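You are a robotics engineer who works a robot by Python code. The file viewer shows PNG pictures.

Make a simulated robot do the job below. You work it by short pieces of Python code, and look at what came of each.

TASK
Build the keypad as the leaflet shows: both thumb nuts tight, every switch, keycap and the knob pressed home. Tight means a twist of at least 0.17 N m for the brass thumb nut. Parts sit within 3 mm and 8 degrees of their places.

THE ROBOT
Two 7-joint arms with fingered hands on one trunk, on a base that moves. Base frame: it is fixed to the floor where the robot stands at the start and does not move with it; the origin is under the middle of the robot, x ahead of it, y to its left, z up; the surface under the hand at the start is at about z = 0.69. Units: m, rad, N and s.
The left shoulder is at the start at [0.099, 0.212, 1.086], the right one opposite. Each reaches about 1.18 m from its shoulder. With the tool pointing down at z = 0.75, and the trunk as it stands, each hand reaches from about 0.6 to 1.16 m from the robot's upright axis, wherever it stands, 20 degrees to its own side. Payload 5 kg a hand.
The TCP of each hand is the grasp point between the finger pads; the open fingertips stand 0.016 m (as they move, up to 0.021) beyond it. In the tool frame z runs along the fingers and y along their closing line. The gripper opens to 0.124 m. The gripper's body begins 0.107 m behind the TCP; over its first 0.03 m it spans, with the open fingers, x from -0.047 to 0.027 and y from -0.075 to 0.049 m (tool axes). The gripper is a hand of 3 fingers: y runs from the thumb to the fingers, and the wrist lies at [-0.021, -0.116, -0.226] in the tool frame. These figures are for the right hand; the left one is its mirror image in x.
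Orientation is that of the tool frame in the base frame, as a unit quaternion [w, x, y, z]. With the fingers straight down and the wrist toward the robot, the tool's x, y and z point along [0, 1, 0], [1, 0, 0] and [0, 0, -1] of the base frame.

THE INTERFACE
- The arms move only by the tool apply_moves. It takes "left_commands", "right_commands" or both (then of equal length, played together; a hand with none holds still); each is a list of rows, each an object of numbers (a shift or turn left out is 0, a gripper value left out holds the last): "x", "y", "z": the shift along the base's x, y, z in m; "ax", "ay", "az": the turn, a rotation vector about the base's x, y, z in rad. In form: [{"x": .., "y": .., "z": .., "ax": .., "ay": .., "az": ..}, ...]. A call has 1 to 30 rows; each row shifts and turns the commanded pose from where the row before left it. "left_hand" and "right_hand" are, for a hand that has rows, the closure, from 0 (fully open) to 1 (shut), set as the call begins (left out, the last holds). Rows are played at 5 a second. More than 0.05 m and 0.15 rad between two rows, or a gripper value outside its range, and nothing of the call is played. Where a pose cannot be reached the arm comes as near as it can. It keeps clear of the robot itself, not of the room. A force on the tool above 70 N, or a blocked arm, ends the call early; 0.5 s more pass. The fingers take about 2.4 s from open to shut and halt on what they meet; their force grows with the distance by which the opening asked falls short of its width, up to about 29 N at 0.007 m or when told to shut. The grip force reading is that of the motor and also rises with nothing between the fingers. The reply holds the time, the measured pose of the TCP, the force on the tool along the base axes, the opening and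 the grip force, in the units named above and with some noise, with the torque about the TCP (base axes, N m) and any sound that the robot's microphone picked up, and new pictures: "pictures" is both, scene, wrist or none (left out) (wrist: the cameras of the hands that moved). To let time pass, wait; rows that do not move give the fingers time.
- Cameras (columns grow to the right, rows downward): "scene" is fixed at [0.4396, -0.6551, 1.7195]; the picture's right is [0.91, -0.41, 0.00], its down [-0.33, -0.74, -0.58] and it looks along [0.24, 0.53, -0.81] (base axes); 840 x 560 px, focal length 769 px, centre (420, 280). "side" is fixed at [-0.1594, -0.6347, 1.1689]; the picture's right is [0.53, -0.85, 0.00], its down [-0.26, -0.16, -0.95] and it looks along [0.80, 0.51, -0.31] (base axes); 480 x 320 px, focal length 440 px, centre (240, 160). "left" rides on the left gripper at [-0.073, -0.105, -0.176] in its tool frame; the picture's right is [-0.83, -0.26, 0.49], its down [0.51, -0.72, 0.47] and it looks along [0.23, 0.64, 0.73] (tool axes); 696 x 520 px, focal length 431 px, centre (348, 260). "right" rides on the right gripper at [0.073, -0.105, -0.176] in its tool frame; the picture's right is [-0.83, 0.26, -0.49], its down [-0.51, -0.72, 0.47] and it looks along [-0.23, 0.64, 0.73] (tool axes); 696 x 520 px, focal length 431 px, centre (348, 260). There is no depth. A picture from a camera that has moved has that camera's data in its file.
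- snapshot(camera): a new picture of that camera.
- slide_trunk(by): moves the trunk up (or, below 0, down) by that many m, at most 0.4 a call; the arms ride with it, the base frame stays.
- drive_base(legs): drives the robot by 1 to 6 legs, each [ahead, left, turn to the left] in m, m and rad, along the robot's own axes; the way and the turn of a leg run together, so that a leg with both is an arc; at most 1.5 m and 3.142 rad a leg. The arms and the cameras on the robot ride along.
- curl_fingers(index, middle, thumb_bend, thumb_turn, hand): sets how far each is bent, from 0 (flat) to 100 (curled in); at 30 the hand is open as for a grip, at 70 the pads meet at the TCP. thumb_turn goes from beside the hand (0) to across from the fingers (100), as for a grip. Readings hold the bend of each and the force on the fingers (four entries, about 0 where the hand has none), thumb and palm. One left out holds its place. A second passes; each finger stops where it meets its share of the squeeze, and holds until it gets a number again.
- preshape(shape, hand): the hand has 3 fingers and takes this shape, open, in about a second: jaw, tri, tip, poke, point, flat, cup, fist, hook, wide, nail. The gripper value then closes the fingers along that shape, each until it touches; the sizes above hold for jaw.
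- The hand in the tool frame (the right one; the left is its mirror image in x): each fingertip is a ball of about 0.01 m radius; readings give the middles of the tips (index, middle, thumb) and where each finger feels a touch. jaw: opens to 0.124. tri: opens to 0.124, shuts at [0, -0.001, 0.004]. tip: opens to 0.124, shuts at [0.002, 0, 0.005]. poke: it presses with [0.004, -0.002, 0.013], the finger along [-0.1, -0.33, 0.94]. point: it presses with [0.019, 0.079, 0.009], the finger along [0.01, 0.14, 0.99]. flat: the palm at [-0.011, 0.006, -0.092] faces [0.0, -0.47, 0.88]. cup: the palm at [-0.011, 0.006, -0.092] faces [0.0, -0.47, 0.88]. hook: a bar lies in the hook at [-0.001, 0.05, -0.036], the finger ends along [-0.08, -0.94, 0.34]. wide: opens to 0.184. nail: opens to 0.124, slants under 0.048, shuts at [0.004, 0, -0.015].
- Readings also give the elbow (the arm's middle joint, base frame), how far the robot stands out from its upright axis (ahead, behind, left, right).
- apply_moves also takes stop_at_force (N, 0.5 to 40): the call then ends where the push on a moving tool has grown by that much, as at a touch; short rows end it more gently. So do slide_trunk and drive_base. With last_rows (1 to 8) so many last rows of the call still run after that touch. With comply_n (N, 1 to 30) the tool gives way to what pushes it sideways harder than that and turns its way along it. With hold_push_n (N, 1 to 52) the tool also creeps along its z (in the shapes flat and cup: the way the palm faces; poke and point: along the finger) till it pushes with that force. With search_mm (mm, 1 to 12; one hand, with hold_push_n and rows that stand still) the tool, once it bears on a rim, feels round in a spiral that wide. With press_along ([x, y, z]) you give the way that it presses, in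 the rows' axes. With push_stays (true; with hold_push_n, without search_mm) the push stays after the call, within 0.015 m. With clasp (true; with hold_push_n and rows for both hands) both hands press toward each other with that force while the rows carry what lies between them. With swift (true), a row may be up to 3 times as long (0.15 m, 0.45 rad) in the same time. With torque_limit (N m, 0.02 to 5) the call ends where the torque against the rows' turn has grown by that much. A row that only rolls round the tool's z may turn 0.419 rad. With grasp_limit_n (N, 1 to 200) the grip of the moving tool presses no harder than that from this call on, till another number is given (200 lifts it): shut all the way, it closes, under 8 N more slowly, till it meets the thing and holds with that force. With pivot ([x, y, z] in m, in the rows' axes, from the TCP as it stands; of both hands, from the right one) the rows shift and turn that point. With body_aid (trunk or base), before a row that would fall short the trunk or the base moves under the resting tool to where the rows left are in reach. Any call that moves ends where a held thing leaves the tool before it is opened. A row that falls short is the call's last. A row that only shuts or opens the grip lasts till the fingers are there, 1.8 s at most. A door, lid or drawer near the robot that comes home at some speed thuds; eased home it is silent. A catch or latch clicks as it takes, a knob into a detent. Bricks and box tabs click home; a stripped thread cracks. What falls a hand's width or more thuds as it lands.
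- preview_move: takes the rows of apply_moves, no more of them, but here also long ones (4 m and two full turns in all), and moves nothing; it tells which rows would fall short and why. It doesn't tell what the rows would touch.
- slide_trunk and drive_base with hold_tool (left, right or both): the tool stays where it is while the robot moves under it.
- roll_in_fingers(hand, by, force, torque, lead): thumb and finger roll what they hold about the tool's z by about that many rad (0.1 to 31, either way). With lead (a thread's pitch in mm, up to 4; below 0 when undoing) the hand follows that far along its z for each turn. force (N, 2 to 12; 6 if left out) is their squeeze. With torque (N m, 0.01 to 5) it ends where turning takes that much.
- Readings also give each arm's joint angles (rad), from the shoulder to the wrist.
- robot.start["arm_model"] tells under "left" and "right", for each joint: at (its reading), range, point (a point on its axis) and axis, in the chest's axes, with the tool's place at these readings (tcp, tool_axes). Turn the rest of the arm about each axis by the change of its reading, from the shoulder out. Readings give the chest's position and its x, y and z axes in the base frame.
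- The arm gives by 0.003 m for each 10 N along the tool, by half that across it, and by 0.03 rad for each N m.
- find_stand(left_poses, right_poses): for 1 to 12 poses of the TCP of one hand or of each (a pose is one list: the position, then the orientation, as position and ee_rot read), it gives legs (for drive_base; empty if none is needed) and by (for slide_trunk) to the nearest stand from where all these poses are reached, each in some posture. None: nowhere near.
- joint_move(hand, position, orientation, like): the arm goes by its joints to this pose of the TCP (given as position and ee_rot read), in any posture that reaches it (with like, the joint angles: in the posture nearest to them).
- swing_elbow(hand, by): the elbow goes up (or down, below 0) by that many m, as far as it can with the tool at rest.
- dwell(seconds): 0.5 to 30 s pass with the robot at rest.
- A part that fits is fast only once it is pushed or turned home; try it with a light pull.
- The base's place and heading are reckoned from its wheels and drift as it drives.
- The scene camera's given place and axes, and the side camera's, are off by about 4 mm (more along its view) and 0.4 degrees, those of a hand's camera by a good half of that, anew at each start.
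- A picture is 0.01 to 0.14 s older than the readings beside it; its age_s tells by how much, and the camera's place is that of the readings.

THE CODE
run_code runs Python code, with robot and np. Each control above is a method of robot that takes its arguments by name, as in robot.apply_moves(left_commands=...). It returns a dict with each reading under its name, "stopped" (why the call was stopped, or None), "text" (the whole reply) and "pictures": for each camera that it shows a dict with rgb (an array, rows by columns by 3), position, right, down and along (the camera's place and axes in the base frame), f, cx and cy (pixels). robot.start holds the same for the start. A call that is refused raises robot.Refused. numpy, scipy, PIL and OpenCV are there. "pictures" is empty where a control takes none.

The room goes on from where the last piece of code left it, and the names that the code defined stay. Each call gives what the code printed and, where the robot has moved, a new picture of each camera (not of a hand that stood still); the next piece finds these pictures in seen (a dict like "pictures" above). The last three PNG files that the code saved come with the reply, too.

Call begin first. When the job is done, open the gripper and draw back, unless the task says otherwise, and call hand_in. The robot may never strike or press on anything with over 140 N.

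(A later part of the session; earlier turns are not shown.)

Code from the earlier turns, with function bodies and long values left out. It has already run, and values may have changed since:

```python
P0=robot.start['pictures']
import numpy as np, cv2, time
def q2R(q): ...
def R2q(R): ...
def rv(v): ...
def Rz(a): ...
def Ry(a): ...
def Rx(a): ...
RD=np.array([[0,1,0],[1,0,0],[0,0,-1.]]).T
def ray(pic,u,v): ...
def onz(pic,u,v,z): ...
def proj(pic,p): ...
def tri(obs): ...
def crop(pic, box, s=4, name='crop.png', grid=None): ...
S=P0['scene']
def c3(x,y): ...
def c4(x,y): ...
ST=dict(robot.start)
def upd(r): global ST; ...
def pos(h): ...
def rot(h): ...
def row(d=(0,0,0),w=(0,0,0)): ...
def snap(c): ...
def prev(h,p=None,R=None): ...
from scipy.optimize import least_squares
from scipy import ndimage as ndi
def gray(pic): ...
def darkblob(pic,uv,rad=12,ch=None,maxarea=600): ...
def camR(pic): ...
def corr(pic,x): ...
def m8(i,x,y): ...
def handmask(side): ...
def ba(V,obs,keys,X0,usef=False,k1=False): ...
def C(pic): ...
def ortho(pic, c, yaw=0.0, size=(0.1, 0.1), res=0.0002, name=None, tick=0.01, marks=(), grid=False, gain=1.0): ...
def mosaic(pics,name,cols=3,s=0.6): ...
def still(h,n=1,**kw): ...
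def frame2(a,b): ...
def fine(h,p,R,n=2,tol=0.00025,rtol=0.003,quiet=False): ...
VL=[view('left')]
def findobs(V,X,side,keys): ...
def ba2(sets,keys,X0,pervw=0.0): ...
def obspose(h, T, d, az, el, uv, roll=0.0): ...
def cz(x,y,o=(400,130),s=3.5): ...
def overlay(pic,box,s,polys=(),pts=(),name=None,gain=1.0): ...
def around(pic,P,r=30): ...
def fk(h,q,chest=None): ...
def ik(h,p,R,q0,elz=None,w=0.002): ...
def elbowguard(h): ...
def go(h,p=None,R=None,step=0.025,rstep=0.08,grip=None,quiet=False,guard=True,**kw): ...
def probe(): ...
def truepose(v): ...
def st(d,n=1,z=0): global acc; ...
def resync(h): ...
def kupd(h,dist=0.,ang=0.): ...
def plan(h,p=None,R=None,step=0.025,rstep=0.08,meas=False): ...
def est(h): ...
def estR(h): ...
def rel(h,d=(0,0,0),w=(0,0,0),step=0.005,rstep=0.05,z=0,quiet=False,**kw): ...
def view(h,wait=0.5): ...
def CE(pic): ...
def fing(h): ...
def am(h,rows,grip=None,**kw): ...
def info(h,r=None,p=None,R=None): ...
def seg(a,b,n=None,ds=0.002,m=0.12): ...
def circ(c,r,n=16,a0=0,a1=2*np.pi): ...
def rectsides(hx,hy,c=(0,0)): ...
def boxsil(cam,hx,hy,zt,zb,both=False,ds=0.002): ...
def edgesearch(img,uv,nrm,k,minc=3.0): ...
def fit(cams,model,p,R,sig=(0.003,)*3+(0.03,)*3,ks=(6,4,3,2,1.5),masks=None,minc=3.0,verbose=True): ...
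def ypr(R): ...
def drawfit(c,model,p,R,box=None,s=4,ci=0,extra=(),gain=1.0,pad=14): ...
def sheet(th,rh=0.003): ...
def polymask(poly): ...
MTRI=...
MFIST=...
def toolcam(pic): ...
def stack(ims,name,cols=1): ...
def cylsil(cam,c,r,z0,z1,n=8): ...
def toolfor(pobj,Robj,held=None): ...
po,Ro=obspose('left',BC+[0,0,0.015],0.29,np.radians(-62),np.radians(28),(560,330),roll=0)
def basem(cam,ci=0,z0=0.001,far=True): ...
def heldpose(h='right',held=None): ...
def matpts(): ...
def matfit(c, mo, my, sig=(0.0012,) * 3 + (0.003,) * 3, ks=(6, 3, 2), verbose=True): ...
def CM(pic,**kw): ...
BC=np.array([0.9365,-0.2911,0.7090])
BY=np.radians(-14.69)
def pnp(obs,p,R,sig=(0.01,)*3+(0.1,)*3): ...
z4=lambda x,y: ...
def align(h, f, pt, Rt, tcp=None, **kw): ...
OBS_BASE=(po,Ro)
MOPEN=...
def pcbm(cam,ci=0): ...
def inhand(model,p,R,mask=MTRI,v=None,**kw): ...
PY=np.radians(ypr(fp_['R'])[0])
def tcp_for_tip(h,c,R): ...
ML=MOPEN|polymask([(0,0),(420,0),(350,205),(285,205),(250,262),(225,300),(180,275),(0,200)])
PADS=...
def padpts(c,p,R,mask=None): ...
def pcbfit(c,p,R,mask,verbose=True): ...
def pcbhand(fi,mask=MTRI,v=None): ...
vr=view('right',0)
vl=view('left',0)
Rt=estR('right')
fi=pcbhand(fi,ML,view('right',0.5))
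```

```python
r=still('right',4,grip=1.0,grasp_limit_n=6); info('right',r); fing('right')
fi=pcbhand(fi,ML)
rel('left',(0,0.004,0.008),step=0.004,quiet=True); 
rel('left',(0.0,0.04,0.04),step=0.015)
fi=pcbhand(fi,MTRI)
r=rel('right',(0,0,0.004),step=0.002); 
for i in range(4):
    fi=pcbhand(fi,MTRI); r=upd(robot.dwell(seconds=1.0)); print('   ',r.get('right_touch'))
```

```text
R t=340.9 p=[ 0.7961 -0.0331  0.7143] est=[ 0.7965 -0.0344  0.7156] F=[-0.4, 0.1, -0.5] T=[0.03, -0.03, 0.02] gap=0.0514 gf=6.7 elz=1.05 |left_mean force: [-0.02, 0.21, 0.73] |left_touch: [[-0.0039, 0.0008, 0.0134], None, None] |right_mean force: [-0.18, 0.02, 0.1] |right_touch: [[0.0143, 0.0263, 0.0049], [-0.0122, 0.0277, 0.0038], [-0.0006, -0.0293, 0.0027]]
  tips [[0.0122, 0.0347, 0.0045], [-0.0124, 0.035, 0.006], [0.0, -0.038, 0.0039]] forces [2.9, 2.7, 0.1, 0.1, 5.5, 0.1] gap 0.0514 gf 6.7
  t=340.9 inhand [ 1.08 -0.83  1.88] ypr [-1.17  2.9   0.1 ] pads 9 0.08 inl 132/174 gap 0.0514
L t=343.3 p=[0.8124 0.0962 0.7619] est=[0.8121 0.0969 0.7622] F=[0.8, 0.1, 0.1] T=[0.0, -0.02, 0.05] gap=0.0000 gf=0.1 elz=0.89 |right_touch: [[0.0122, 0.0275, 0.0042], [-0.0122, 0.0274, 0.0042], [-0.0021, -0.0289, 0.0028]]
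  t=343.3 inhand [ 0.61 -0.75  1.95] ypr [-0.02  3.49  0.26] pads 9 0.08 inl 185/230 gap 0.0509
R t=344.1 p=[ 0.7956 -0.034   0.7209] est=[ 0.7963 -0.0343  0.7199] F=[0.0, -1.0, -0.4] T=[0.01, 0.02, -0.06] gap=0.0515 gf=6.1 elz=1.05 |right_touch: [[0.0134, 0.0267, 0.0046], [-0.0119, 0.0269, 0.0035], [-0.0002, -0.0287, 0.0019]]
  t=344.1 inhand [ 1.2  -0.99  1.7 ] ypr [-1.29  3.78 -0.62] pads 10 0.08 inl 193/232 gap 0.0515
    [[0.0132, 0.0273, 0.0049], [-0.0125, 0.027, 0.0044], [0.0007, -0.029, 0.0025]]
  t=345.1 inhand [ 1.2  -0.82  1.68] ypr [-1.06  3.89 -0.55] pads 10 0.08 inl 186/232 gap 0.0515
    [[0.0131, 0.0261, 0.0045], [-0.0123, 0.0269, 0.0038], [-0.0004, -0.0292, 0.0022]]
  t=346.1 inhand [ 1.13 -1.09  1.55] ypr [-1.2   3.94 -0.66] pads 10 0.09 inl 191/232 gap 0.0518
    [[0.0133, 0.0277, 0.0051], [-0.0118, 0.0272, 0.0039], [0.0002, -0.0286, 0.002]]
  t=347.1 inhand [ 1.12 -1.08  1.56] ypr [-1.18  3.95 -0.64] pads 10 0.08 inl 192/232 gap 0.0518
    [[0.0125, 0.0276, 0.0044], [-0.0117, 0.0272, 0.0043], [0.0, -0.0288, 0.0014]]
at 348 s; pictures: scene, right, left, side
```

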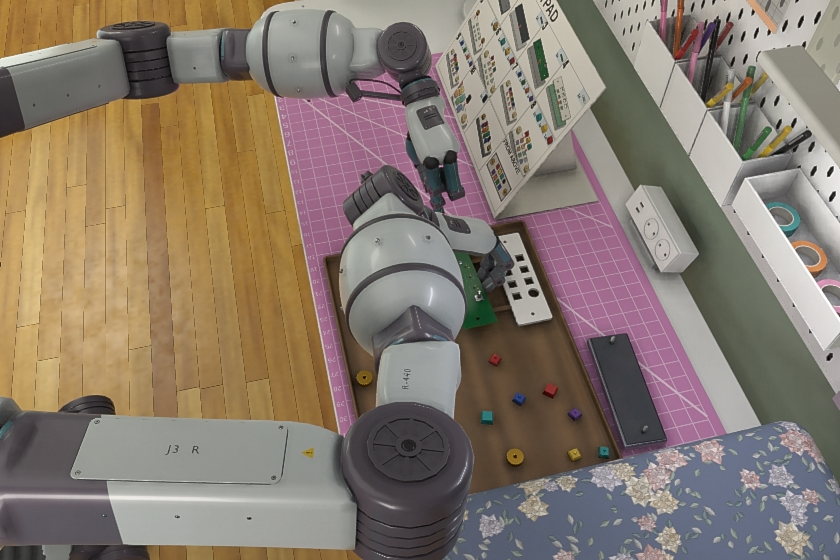

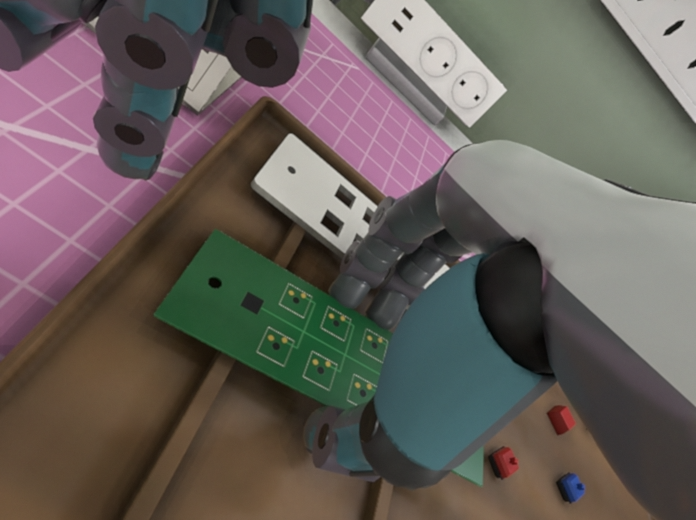

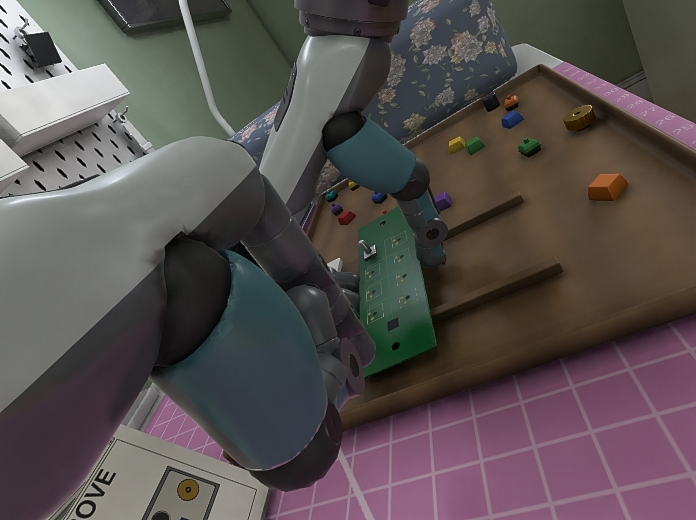

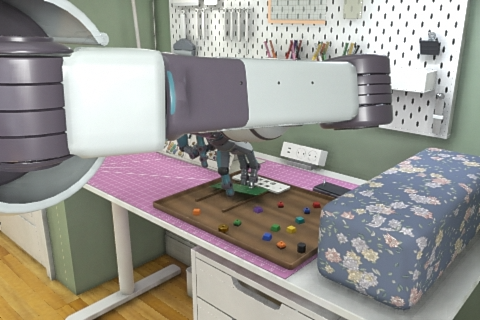

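```python
HELD=(fi['p'],fi['R'])
hp,hR=heldpose()
p,R=toolfor([hp[0],hp[1],0.752],Rz(PY)); go('right',p,R,step=0.008,rstep=0.03,quiet=True)
p,R=toolfor([BC[0],BC[1],0.752],Rz(BY)); go('right',p,R,step=0.022,rstep=0.03,quiet=True)
fi=pcbhand(fi); HELD=(fi['p'],fi['R'])
go('left',np.array([0.86,-0.03,0.83]),Ro,step=0.03,rstep=0.12,quiet=True)
go('left',*OBS_BASE,step=0.025)
p,R=toolfor([BC[0],BC[1],0.7345],Rz(BY)); go('right',p,R,step=0.006,rstep=0.02)
vr=view('right'); vl=view('left',0); cr=CM(vr); cl=CM(vl)
fi=pcbhand(fi,v=vr); HELD=(fi['p'],fi['R'])
f1=pcbfit(cr,*heldpose(),MTRI); print(f1['p'],ypr(f1['R']))
MR_L=MFIST|polymask([(440,100),(620,100),(645,340),(585,340),(560,260)])
ff=fit([cr,cl],pcbm,f1['p'],f1['R'],masks=[MTRI,MR_L],ks=(3,2,1.5),minc=2)
bx=(420,220,696,510)
def wpts(model,c,p,R): return np.vstack(model(R.T@(c['position']-p)))[:,:3]@R.T+p
stack([drawfit(cr,pcbm,ff['p'],ff['R'],s=2.7,gain=1.3),drawfit(cl,pcbm,ff['p'],ff['R'],bx,3.3,gain=1.5,extra=[wpts(basem,cl,BC,Rz(BY))])],'a.png',2)
```

```text
t=354.1 inhand [ 1.02 -0.83  1.98] ypr [-1.07  4.98 -0.77] pads 10 0.08 inl 203/233 gap 0.0518
  (resync left [ 3.2  3.8 -0.2] [-0.008 -0.001  0.002] )
L t=358.0 p=[ 0.9869 -0.1835  0.7964] est=[ 0.9869 -0.1835  0.7964] F=[0.2, 0.4, 0.7] T=[-0.01, -0.02, 0.01] gap=0.0000 gf=0.0 elz=0.87 eR=[-0.008, -0.001, 0.002] |right_touch: [[0.0128, 0.0269, 0.0049], [-0.0119, 0.027, 0.0043], [0.0, -0.0296, 0.0018]]
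R t=359.0 p=[ 0.9379 -0.2917  0.7364] est=[ 0.9372 -0.2921  0.7365] F=[0.6, -0.7, 0.0] T=[0.02, -0.02, 0.01] gap=0.0518 gf=6.0 elz=1.06 eR=[0.006, 0.004, -0.001] |right_touch: [[0.0121, 0.0268, 0.0046], [-0.0122, 0.0267, 0.0042], [0.0, -0.0282, 0.0016]]
  mat x [ 1.3  0.1 -0.9  0.9  0.5 -0.4] n 157 med 0.17 sd [0.28 0.31 0.3  1.1  1.35 0.68]
  mat x [ 1.4 -0.3 -0.2  1.4  2.6  1.5] n 62 med 0.08 sd [0.44 0.52 0.61 1.64 1.58 1.52]
  t=359.5 inhand [ 1.   -0.85  1.94] ypr [-0.99  4.97 -0.68] pads 10 0.08 inl 207/231 gap 0.0518
[ 0.9379 -0.2905  0.7338] [-14.6764   0.2876   0.225 ]
  fit p [ 0.9378 -0.2905  0.7339] ypr [-14.63   0.18   0.28] dx [-0.1  0.   0.1  0.4 -2.   0.8] inl 435/509 med 0.25 sd [0.07 0.06 0.07 1.18 1.57 1.24]
at 360 s; pictures: scene, right, left, side, a.png
```

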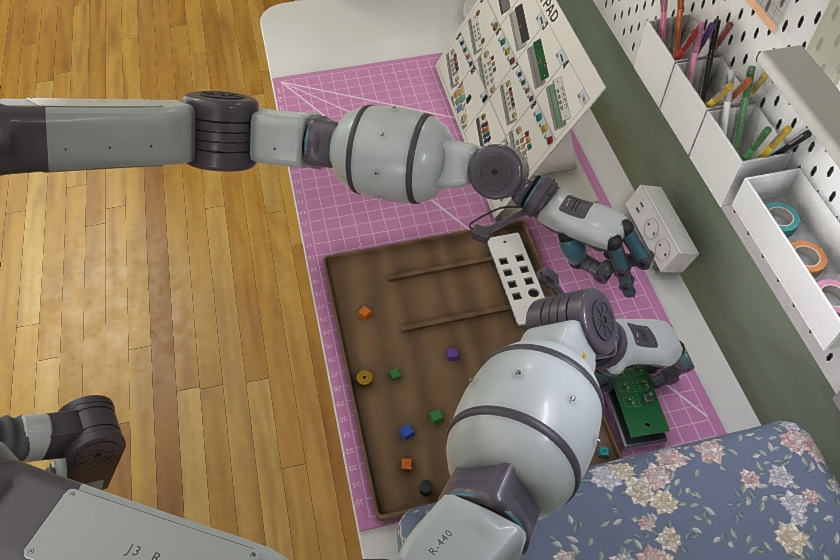

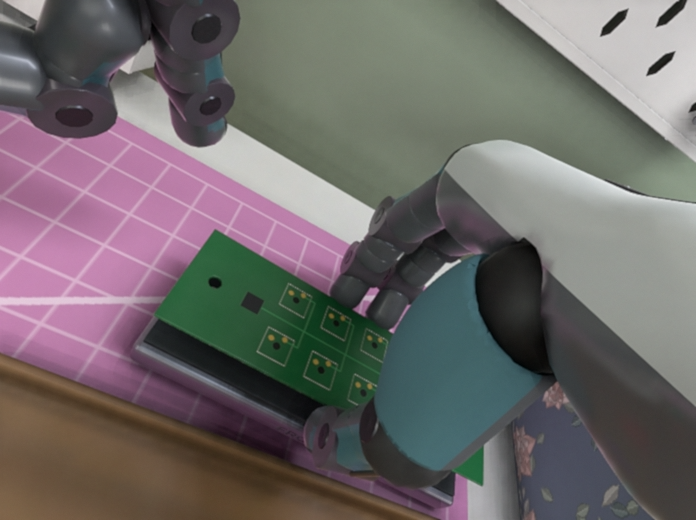

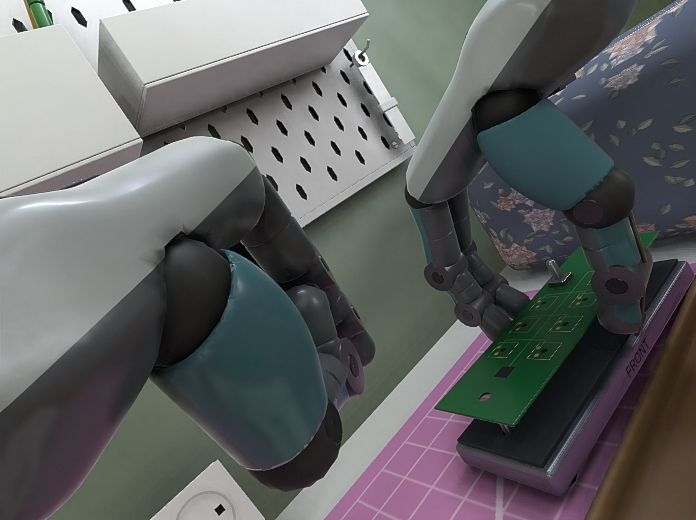

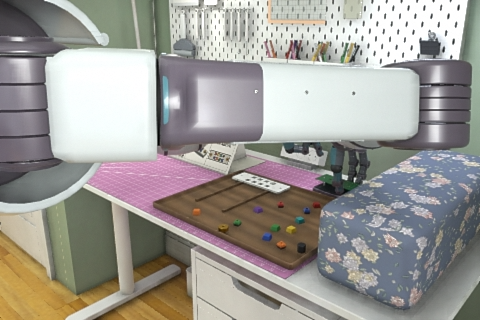

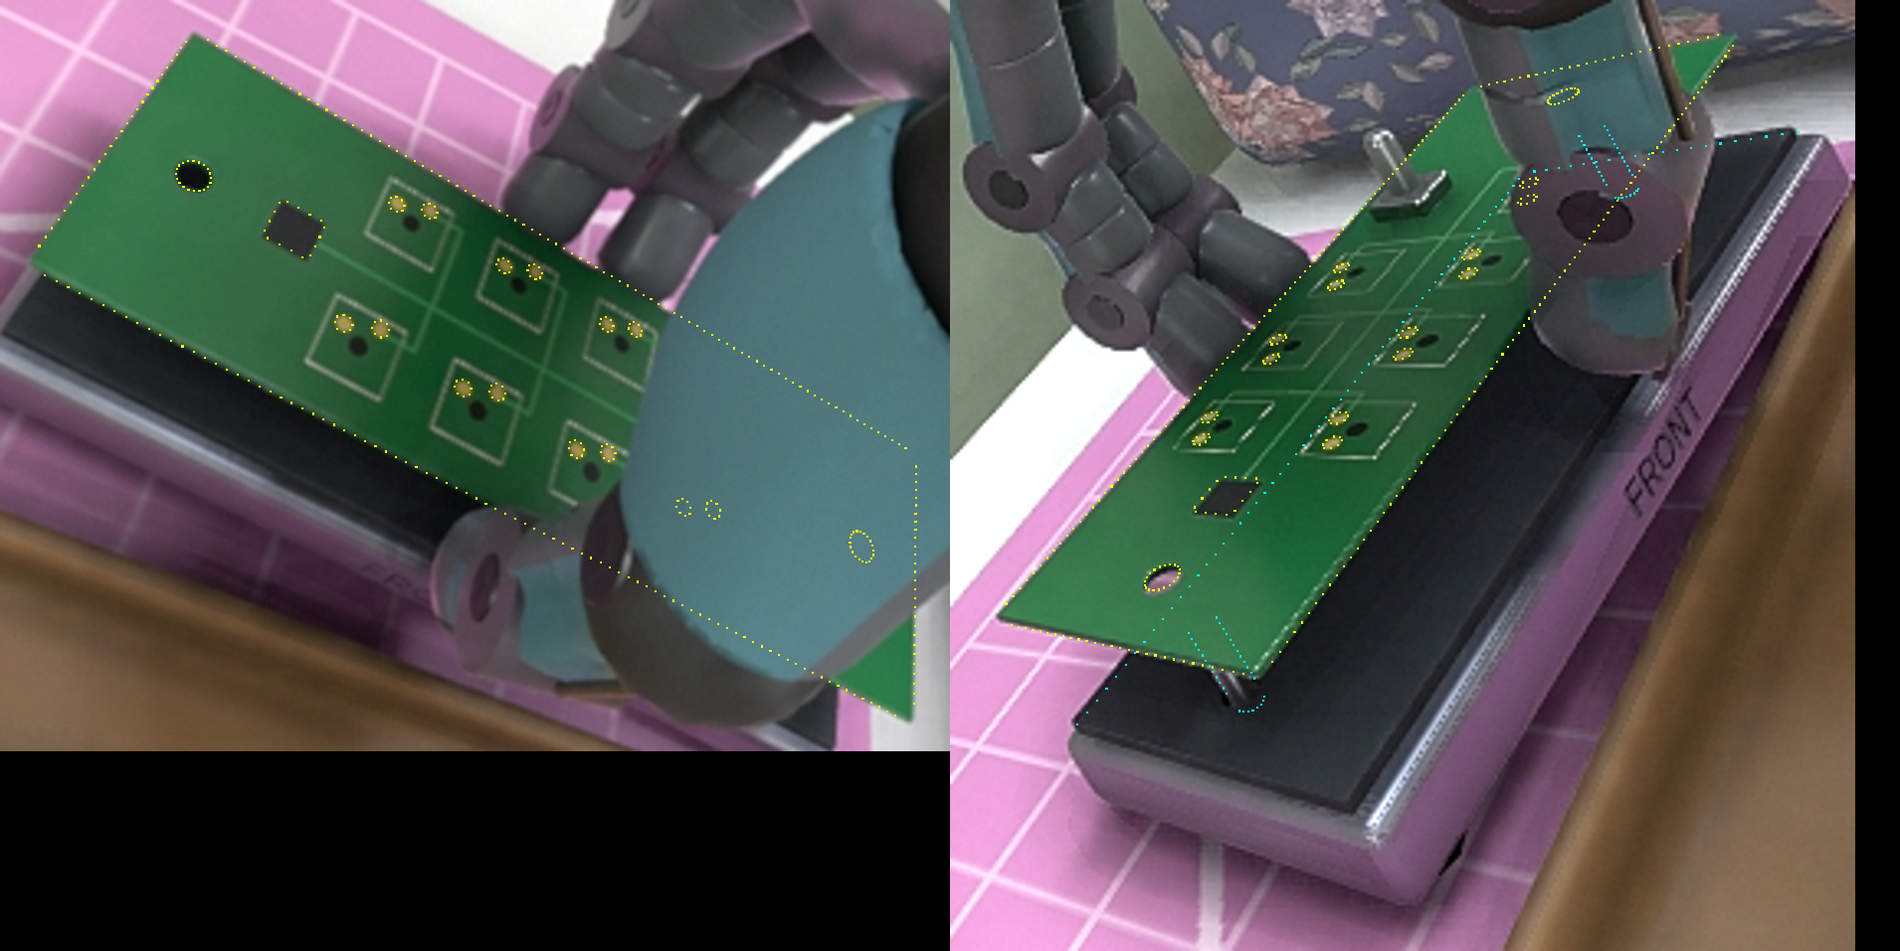

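```python
align('right',ff,[BC[0]+0.0001,BC[1]+0.0002,0.7335],Rz(BY),z=1)
vr=view('right',0); cr=CM(vr); fi=pcbhand(fi,v=vr); HELD=(fi['p'],fi['R']); f1=pcbfit(cr,*heldpose(),MTRI); print(f1['p'],ypr(f1['R']))
r=rel('right',(0,0,-0.011),step=0.0012,stop_at_force=2.0); fing('right')
vr=view('right',0); vl=view('left',0); fi=pcbhand(fi,v=vr)
stack([crop(vr,(130,200,500,510),2.5,None),crop(vl,(420,220,696,510),3.3,None)],'a.png',2)
```

```text
align d [-1.23 -0.36 -0.42] w [-0.0055 -0.0018 -0.0011]
R t=360.0 p=[ 0.9356 -0.2921  0.7362] est=[ 0.9359 -0.2923  0.7361] F=[0.3, 0.3, -0.3] T=[0.02, 0.0, -0.03] gap=0.0518 gf=6.1 elz=1.06 |right_touch: [[0.0116, 0.0275, 0.0044], [-0.0121, 0.0275, 0.0032], [-0.0002, -0.0294, 0.0011]]
  mat x [ 1.  -1.5 -0.6  1.4 -0.1  0.7] n 162 med 0.20 sd [0.27 0.29 0.3  1.04 1.33 0.68]
  t=360.0 inhand [ 1.03 -0.85  1.95] ypr [-1.    4.93 -0.75] pads 10 0.09 inl 200/232 gap 0.0518
[ 0.9366 -0.2911  0.7337] [-14.6894  -0.1379  -0.411 ]
R t=361.9 p=[ 0.937  -0.2931  0.7329] est=[ 0.937  -0.2931  0.7329] F=[0.4, -0.3, -0.4] T=[-0.05, 0.05, 0.01] gap=0.0392 gf=5.7 elz=1.05 STOPPED: stopped in row 7 (right hand): the held thing left the tool; the commanded pose is now the measured one |stopped in row 7 (right hand): the held thing left the tool; the commanded pose is now the measured one
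  tips [[0.0117, 0.027, 0.0051], [-0.0123, 0.0275, 0.0034], [0.0002, -0.0269, 0.0026]] forces [0.0, 0.1, 0.1, 0.0, 0.1, 0.1] gap 0.0392 gf 5.7
  t=361.9 inhand [4.52 6.91 5.7 ] ypr [9.12 9.37 9.9 ] pads 2 0.10 inl 64/217 gap 0.0392
at 362 s; pictures: scene, right, side, a.png
```

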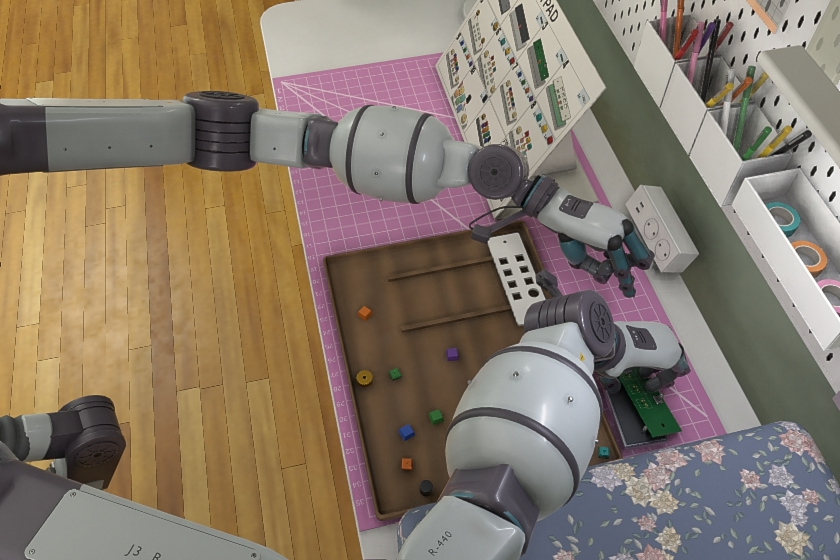

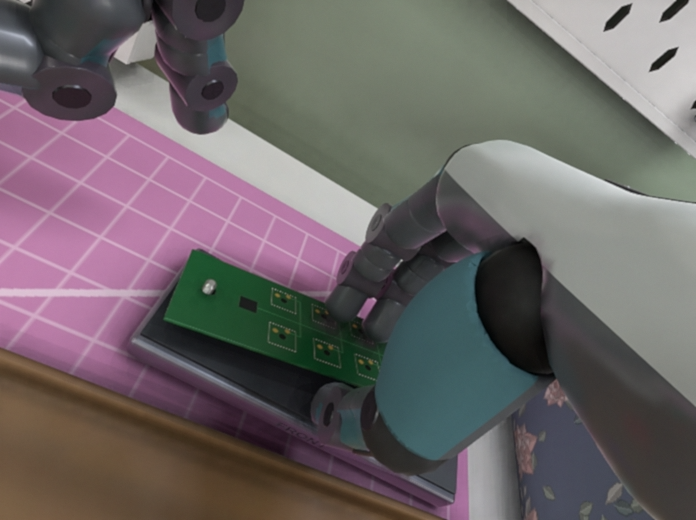

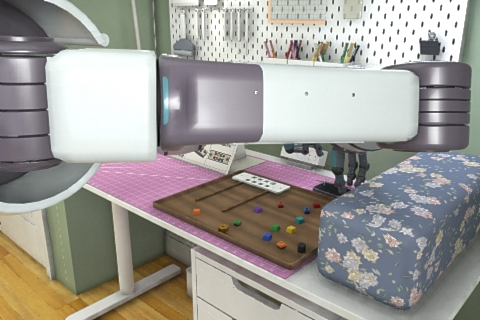

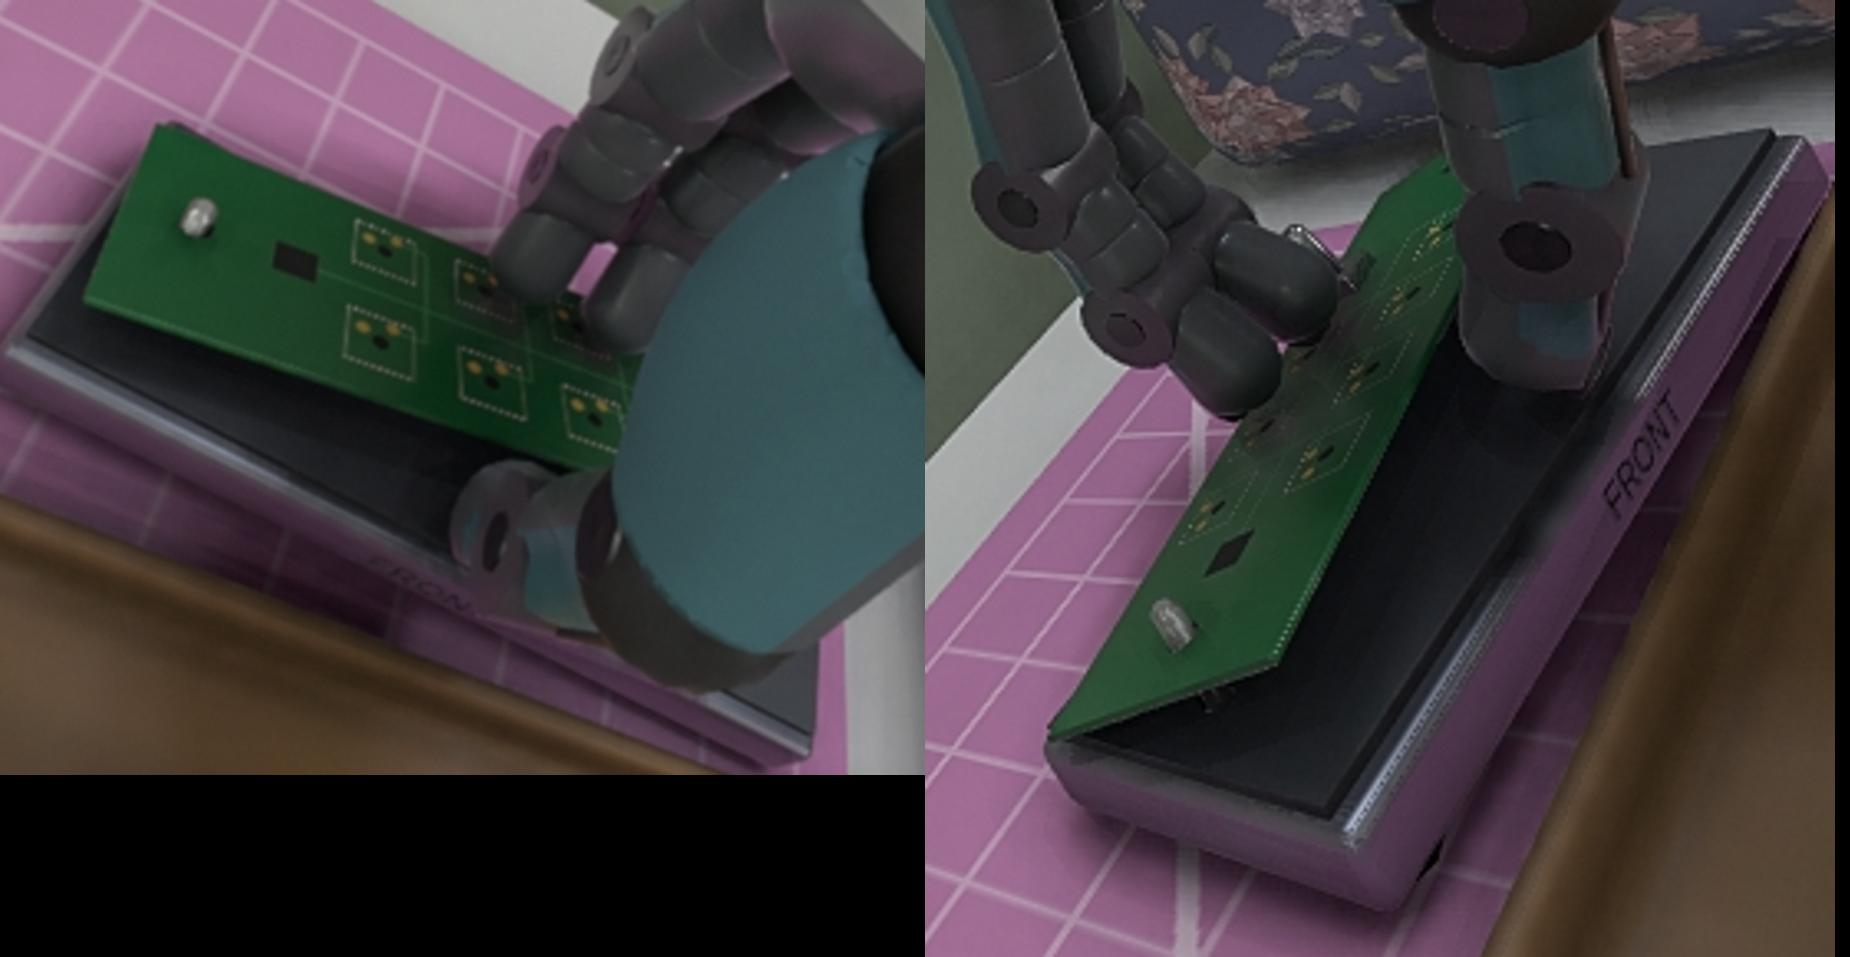

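```python
r=still('right',3,grip=0.5); info('right',r)
r=rel('right',(0,0,0.05),step=0.008,stop_at_force=3)
go('right',np.array([0.86,-0.31,0.82]),Rz(BY)@RD)
vr=view('right'); vl=view('left',0); cr=CM(vr); cl=CM(vl)
crop(vl,(420,200,696,510),4,'a.png'); crop(vr,(130,130,430,400),4,'b.png'); crop(snap('scene'),(570,310,720,470),6,'c.png')
```

```text
R t=363.6 p=[ 0.937  -0.2931  0.733 ] est=[ 0.937  -0.2931  0.7329] F=[0.8, 0.2, -0.1] T=[0.03, 0.03, -0.01] gap=0.0602 gf=0.1 elz=1.05 |left_mean force: [-0.06, -0.11, -0.05] |right_mean force: [-0.02, 0.0, 0.1]
R t=366.1 p=[ 0.9371 -0.2945  0.7804] est=[ 0.9371 -0.2939  0.7815] F=[0.5, -0.1, 0.8] T=[0.01, 0.0, 0.0] gap=0.0601 gf=0.0 elz=1.07
R t=367.3 p=[ 0.8577 -0.3102  0.8207] est=[ 0.8587 -0.3101  0.8204] F=[-0.4, 0.0, 0.2] T=[0.01, 0.0, -0.02] gap=0.0601 gf=0.1 elz=1.10 eR=[-0.004, -0.001, 0.005]
  mat x [-0.3 -0.6  0.9  0.9  0.1 -1. ] n 218 med 0.11 sd [0.42 0.45 0.37 1.07 1.34 0.73]
  mat x [ 1.2 -0.1  0.1  1.9  2.4  0.8] n 114 med 0.09 sd [0.45 0.31 0.51 0.96 1.42 1.14]
at 368 s; pictures: scene, right, side, a.png, b.png, c.png
```

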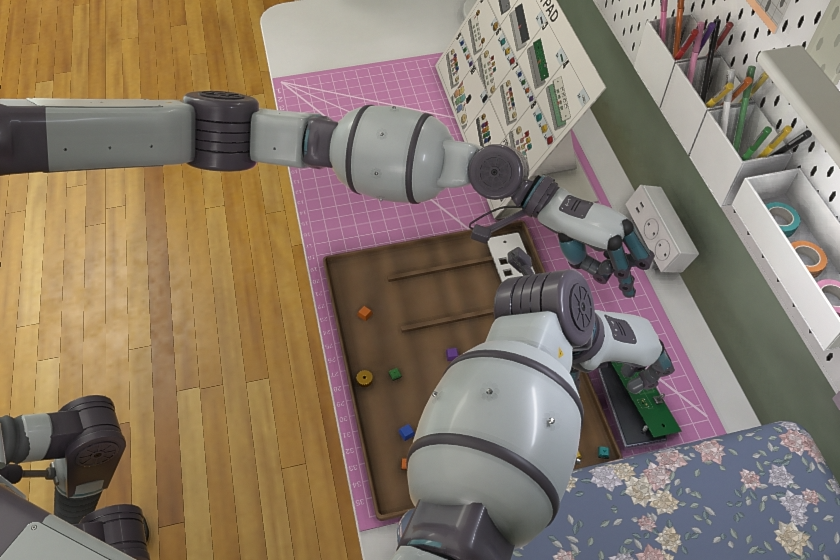

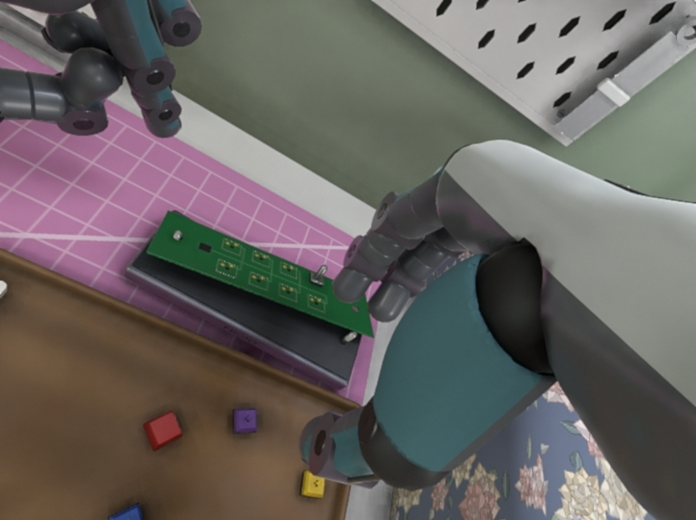

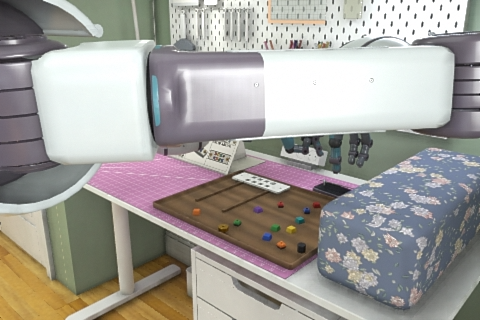

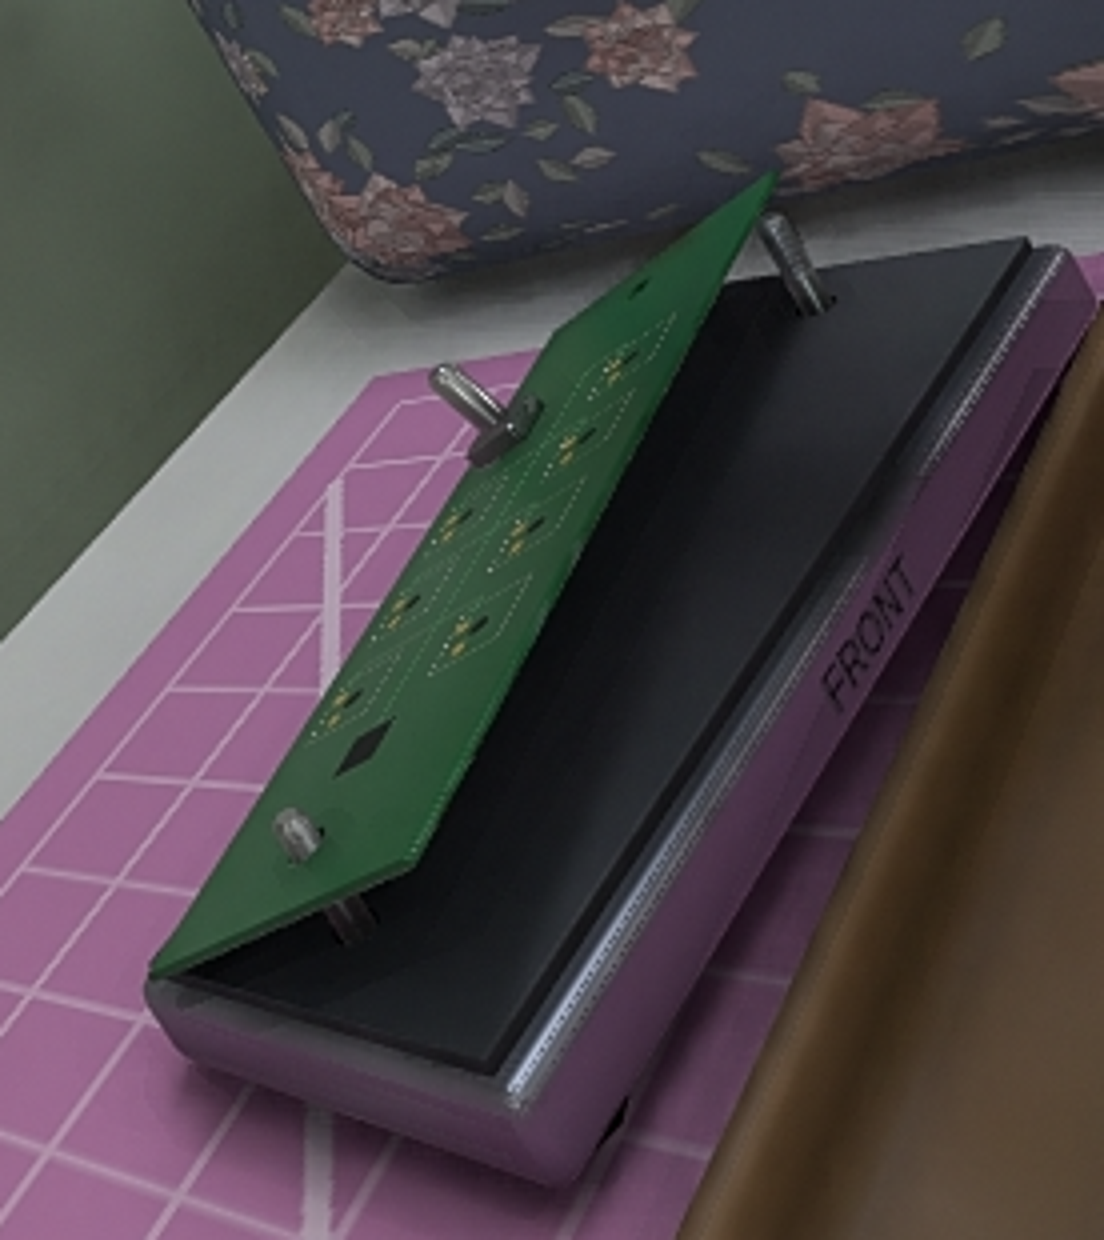

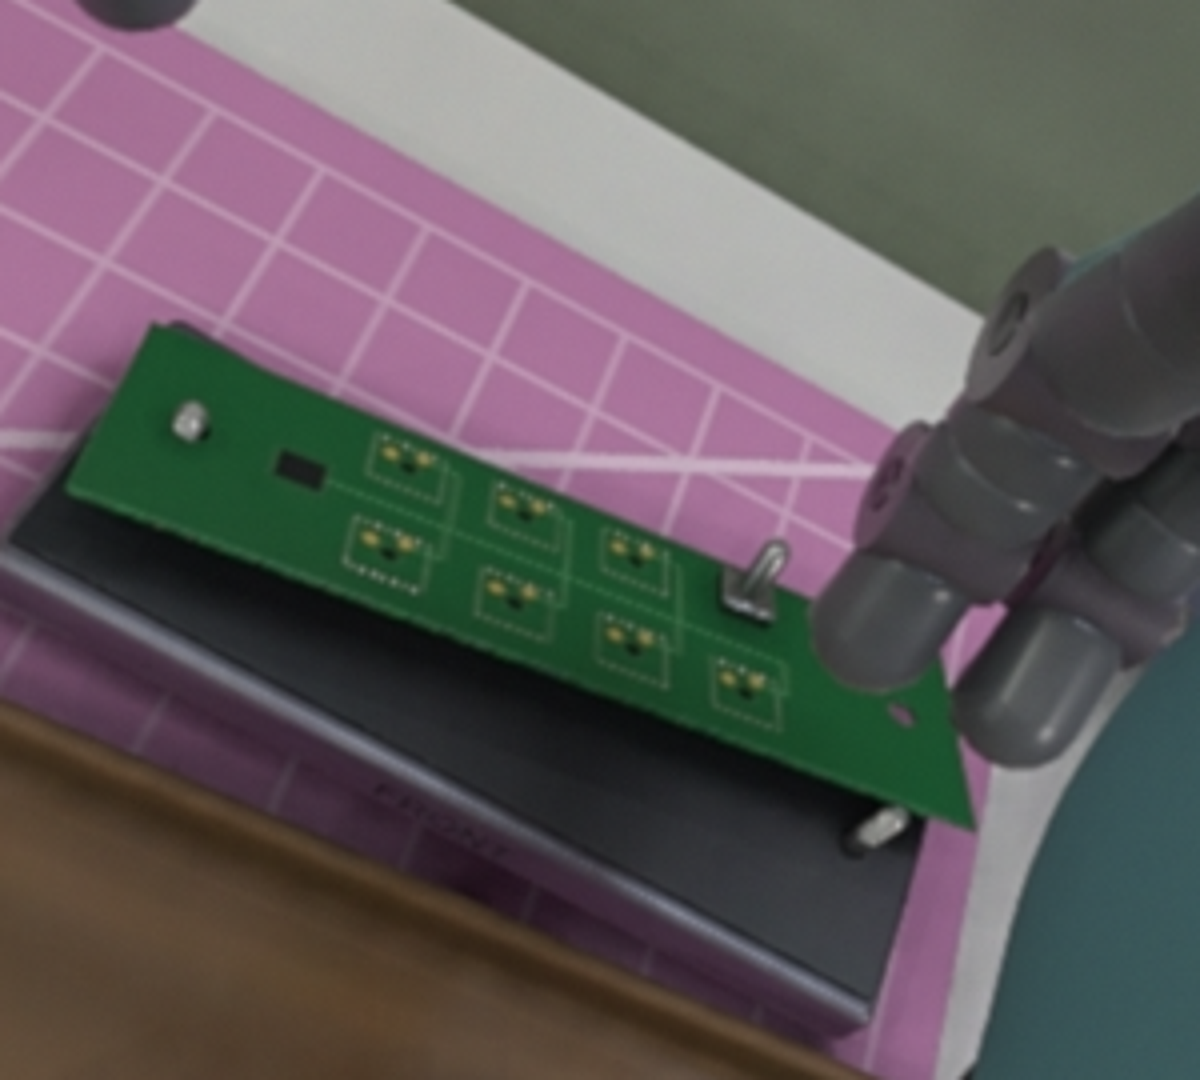

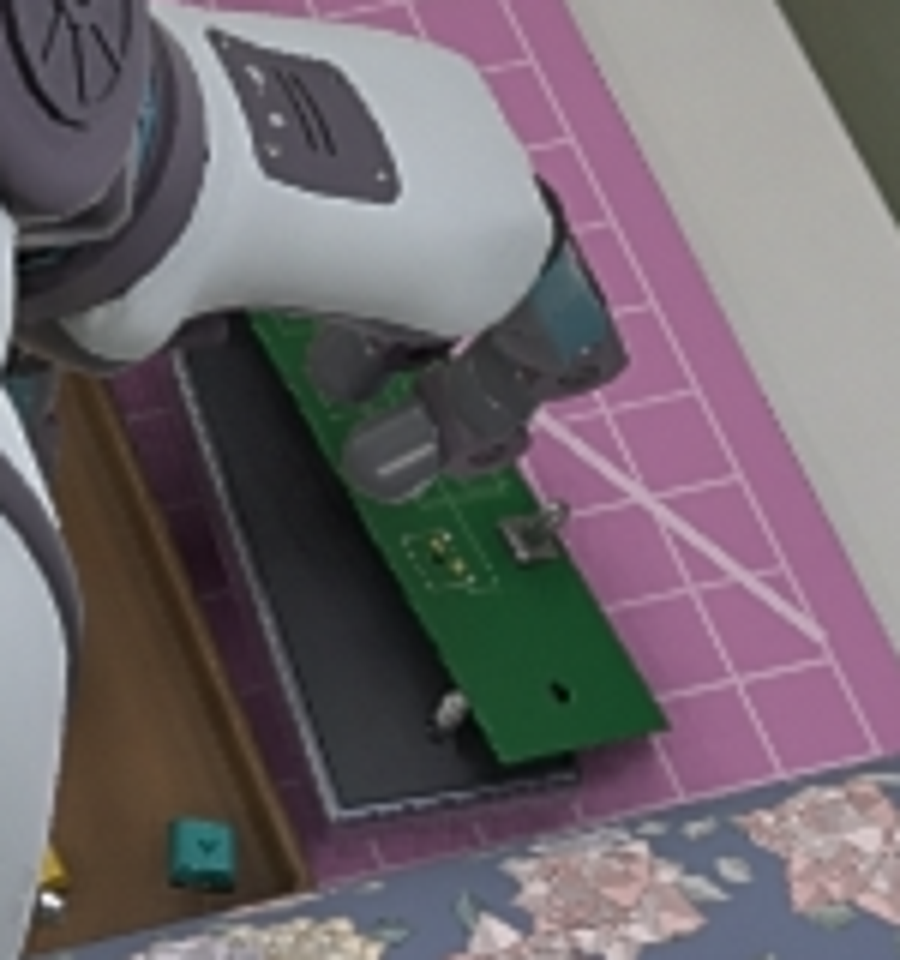

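```python
za=lambda x,y:cz(x,y,(420,200),4); zb=lambda x,y:cz(x,y,(130,130),4)
p,R=pnp([(cl,(0.028,0.088,0),za(150,968)),(cl,(-0.028,0.088,0),za(412,860)),(cl,(-0.028,-0.088,0),za(777,170)),(cl,(0.028,-0.088,0),za(553,333)),(cr,(0.028,0.088,0),zb(153,325)),(cr,(-0.028,0.088,0),zb(68,490)),(cr,(-0.028,-0.088,0),zb(976,826)),(cr,(0,-0.074,0),zb(901,713))],BC+[0,0,0.012],Rz(BY+0.15)@Ry(0.4),sig=(0.03,)*3+(0.5,)*3)
fh=fit([cr,cl],pcbm,p,R,masks=[MOPEN,MFIST],ks=(2,1.5),minc=2)
print('holes',fh['p']+fh['R']@[0,0.074,-0.0008],fh['p']+fh['R']@[0,-0.074,-0.0008])
print('edges mid',fh['p']+fh['R']@[0.028,0,-0.0008],fh['p']+fh['R']@[-0.028,0,-0.0008])
print('studs',BC+Rz(BY)@[0,0.074,0],BC+Rz(BY)@[0,-0.074,0])
print('tips',tri([(cl,*za(288,818)),(cr,*zb(193,410))]),tri([(cl,*za(771,220)),(cr,*zb(903,817))]))
S2=snap('scene'); Sd2=P0['side']
print('bin',tri([(S,733,205),(Sd2,348,68)]),tri([(S,745,178),(Sd2,356,62)]))
v=VL[0]
stack([drawfit(cr,pcbm,fh['p'],fh['R'],s=3.6,gain=1.3,extra=[wpts(basem,cr,BC,Rz(BY))]),drawfit(cl,pcbm,fh['p'],fh['R'],(440,230,660,480),4,gain=1.5,extra=[wpts(basem,cl,BC,Rz(BY))])],'a.png',2)
crop(Sd2,(240,20,480,180),5,'b.png')
```

```text
pnp res [-0.5  1.5  0.2 -0.7 -0.2 -0.1 -0.4 -0.   0.2 -0.8  0.2  0.3  0.3  1.4  0.3  0. ]
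  fit p [ 0.9507 -0.2943  0.7216] ypr [-3.63 22.47  1.35] dx [ 0.3  0.4  0.3 -0.1 14.7 -3.7] inl 641/734 med 0.20 sd [0.09 0.08 0.09 1.18 1.24 1.51]
holes [ 0.9558 -0.2205  0.7225] [ 0.9451 -0.3681  0.7192]
edges mid [ 0.9763 -0.2959  0.7102] [ 0.9246 -0.2927  0.7316]
studs [ 0.9553 -0.2195  0.709 ] [ 0.9177 -0.3627  0.709 ]
tips (array([ 0.9556, -0.2194,  0.7288]), [array([-0.6218, -0.1079]), array([-0.0196,  0.4409])]) (array([ 0.9181, -0.3652,  0.7274]), [array([-0.1675,  0.0008]), array([-0.0154,  0.126 ])])
bin (array([ 1.0198, -0.2486,  1.0369]), [array([-7.226 , -7.6282]), array([4.3755, 1.4324])]) (array([ 1.0433, -0.247 ,  1.0556]), [array([1.4679, 1.576 ]), array([-0.8253, -0.3565])])
at 368 s; pictures: a.png, b.png
```

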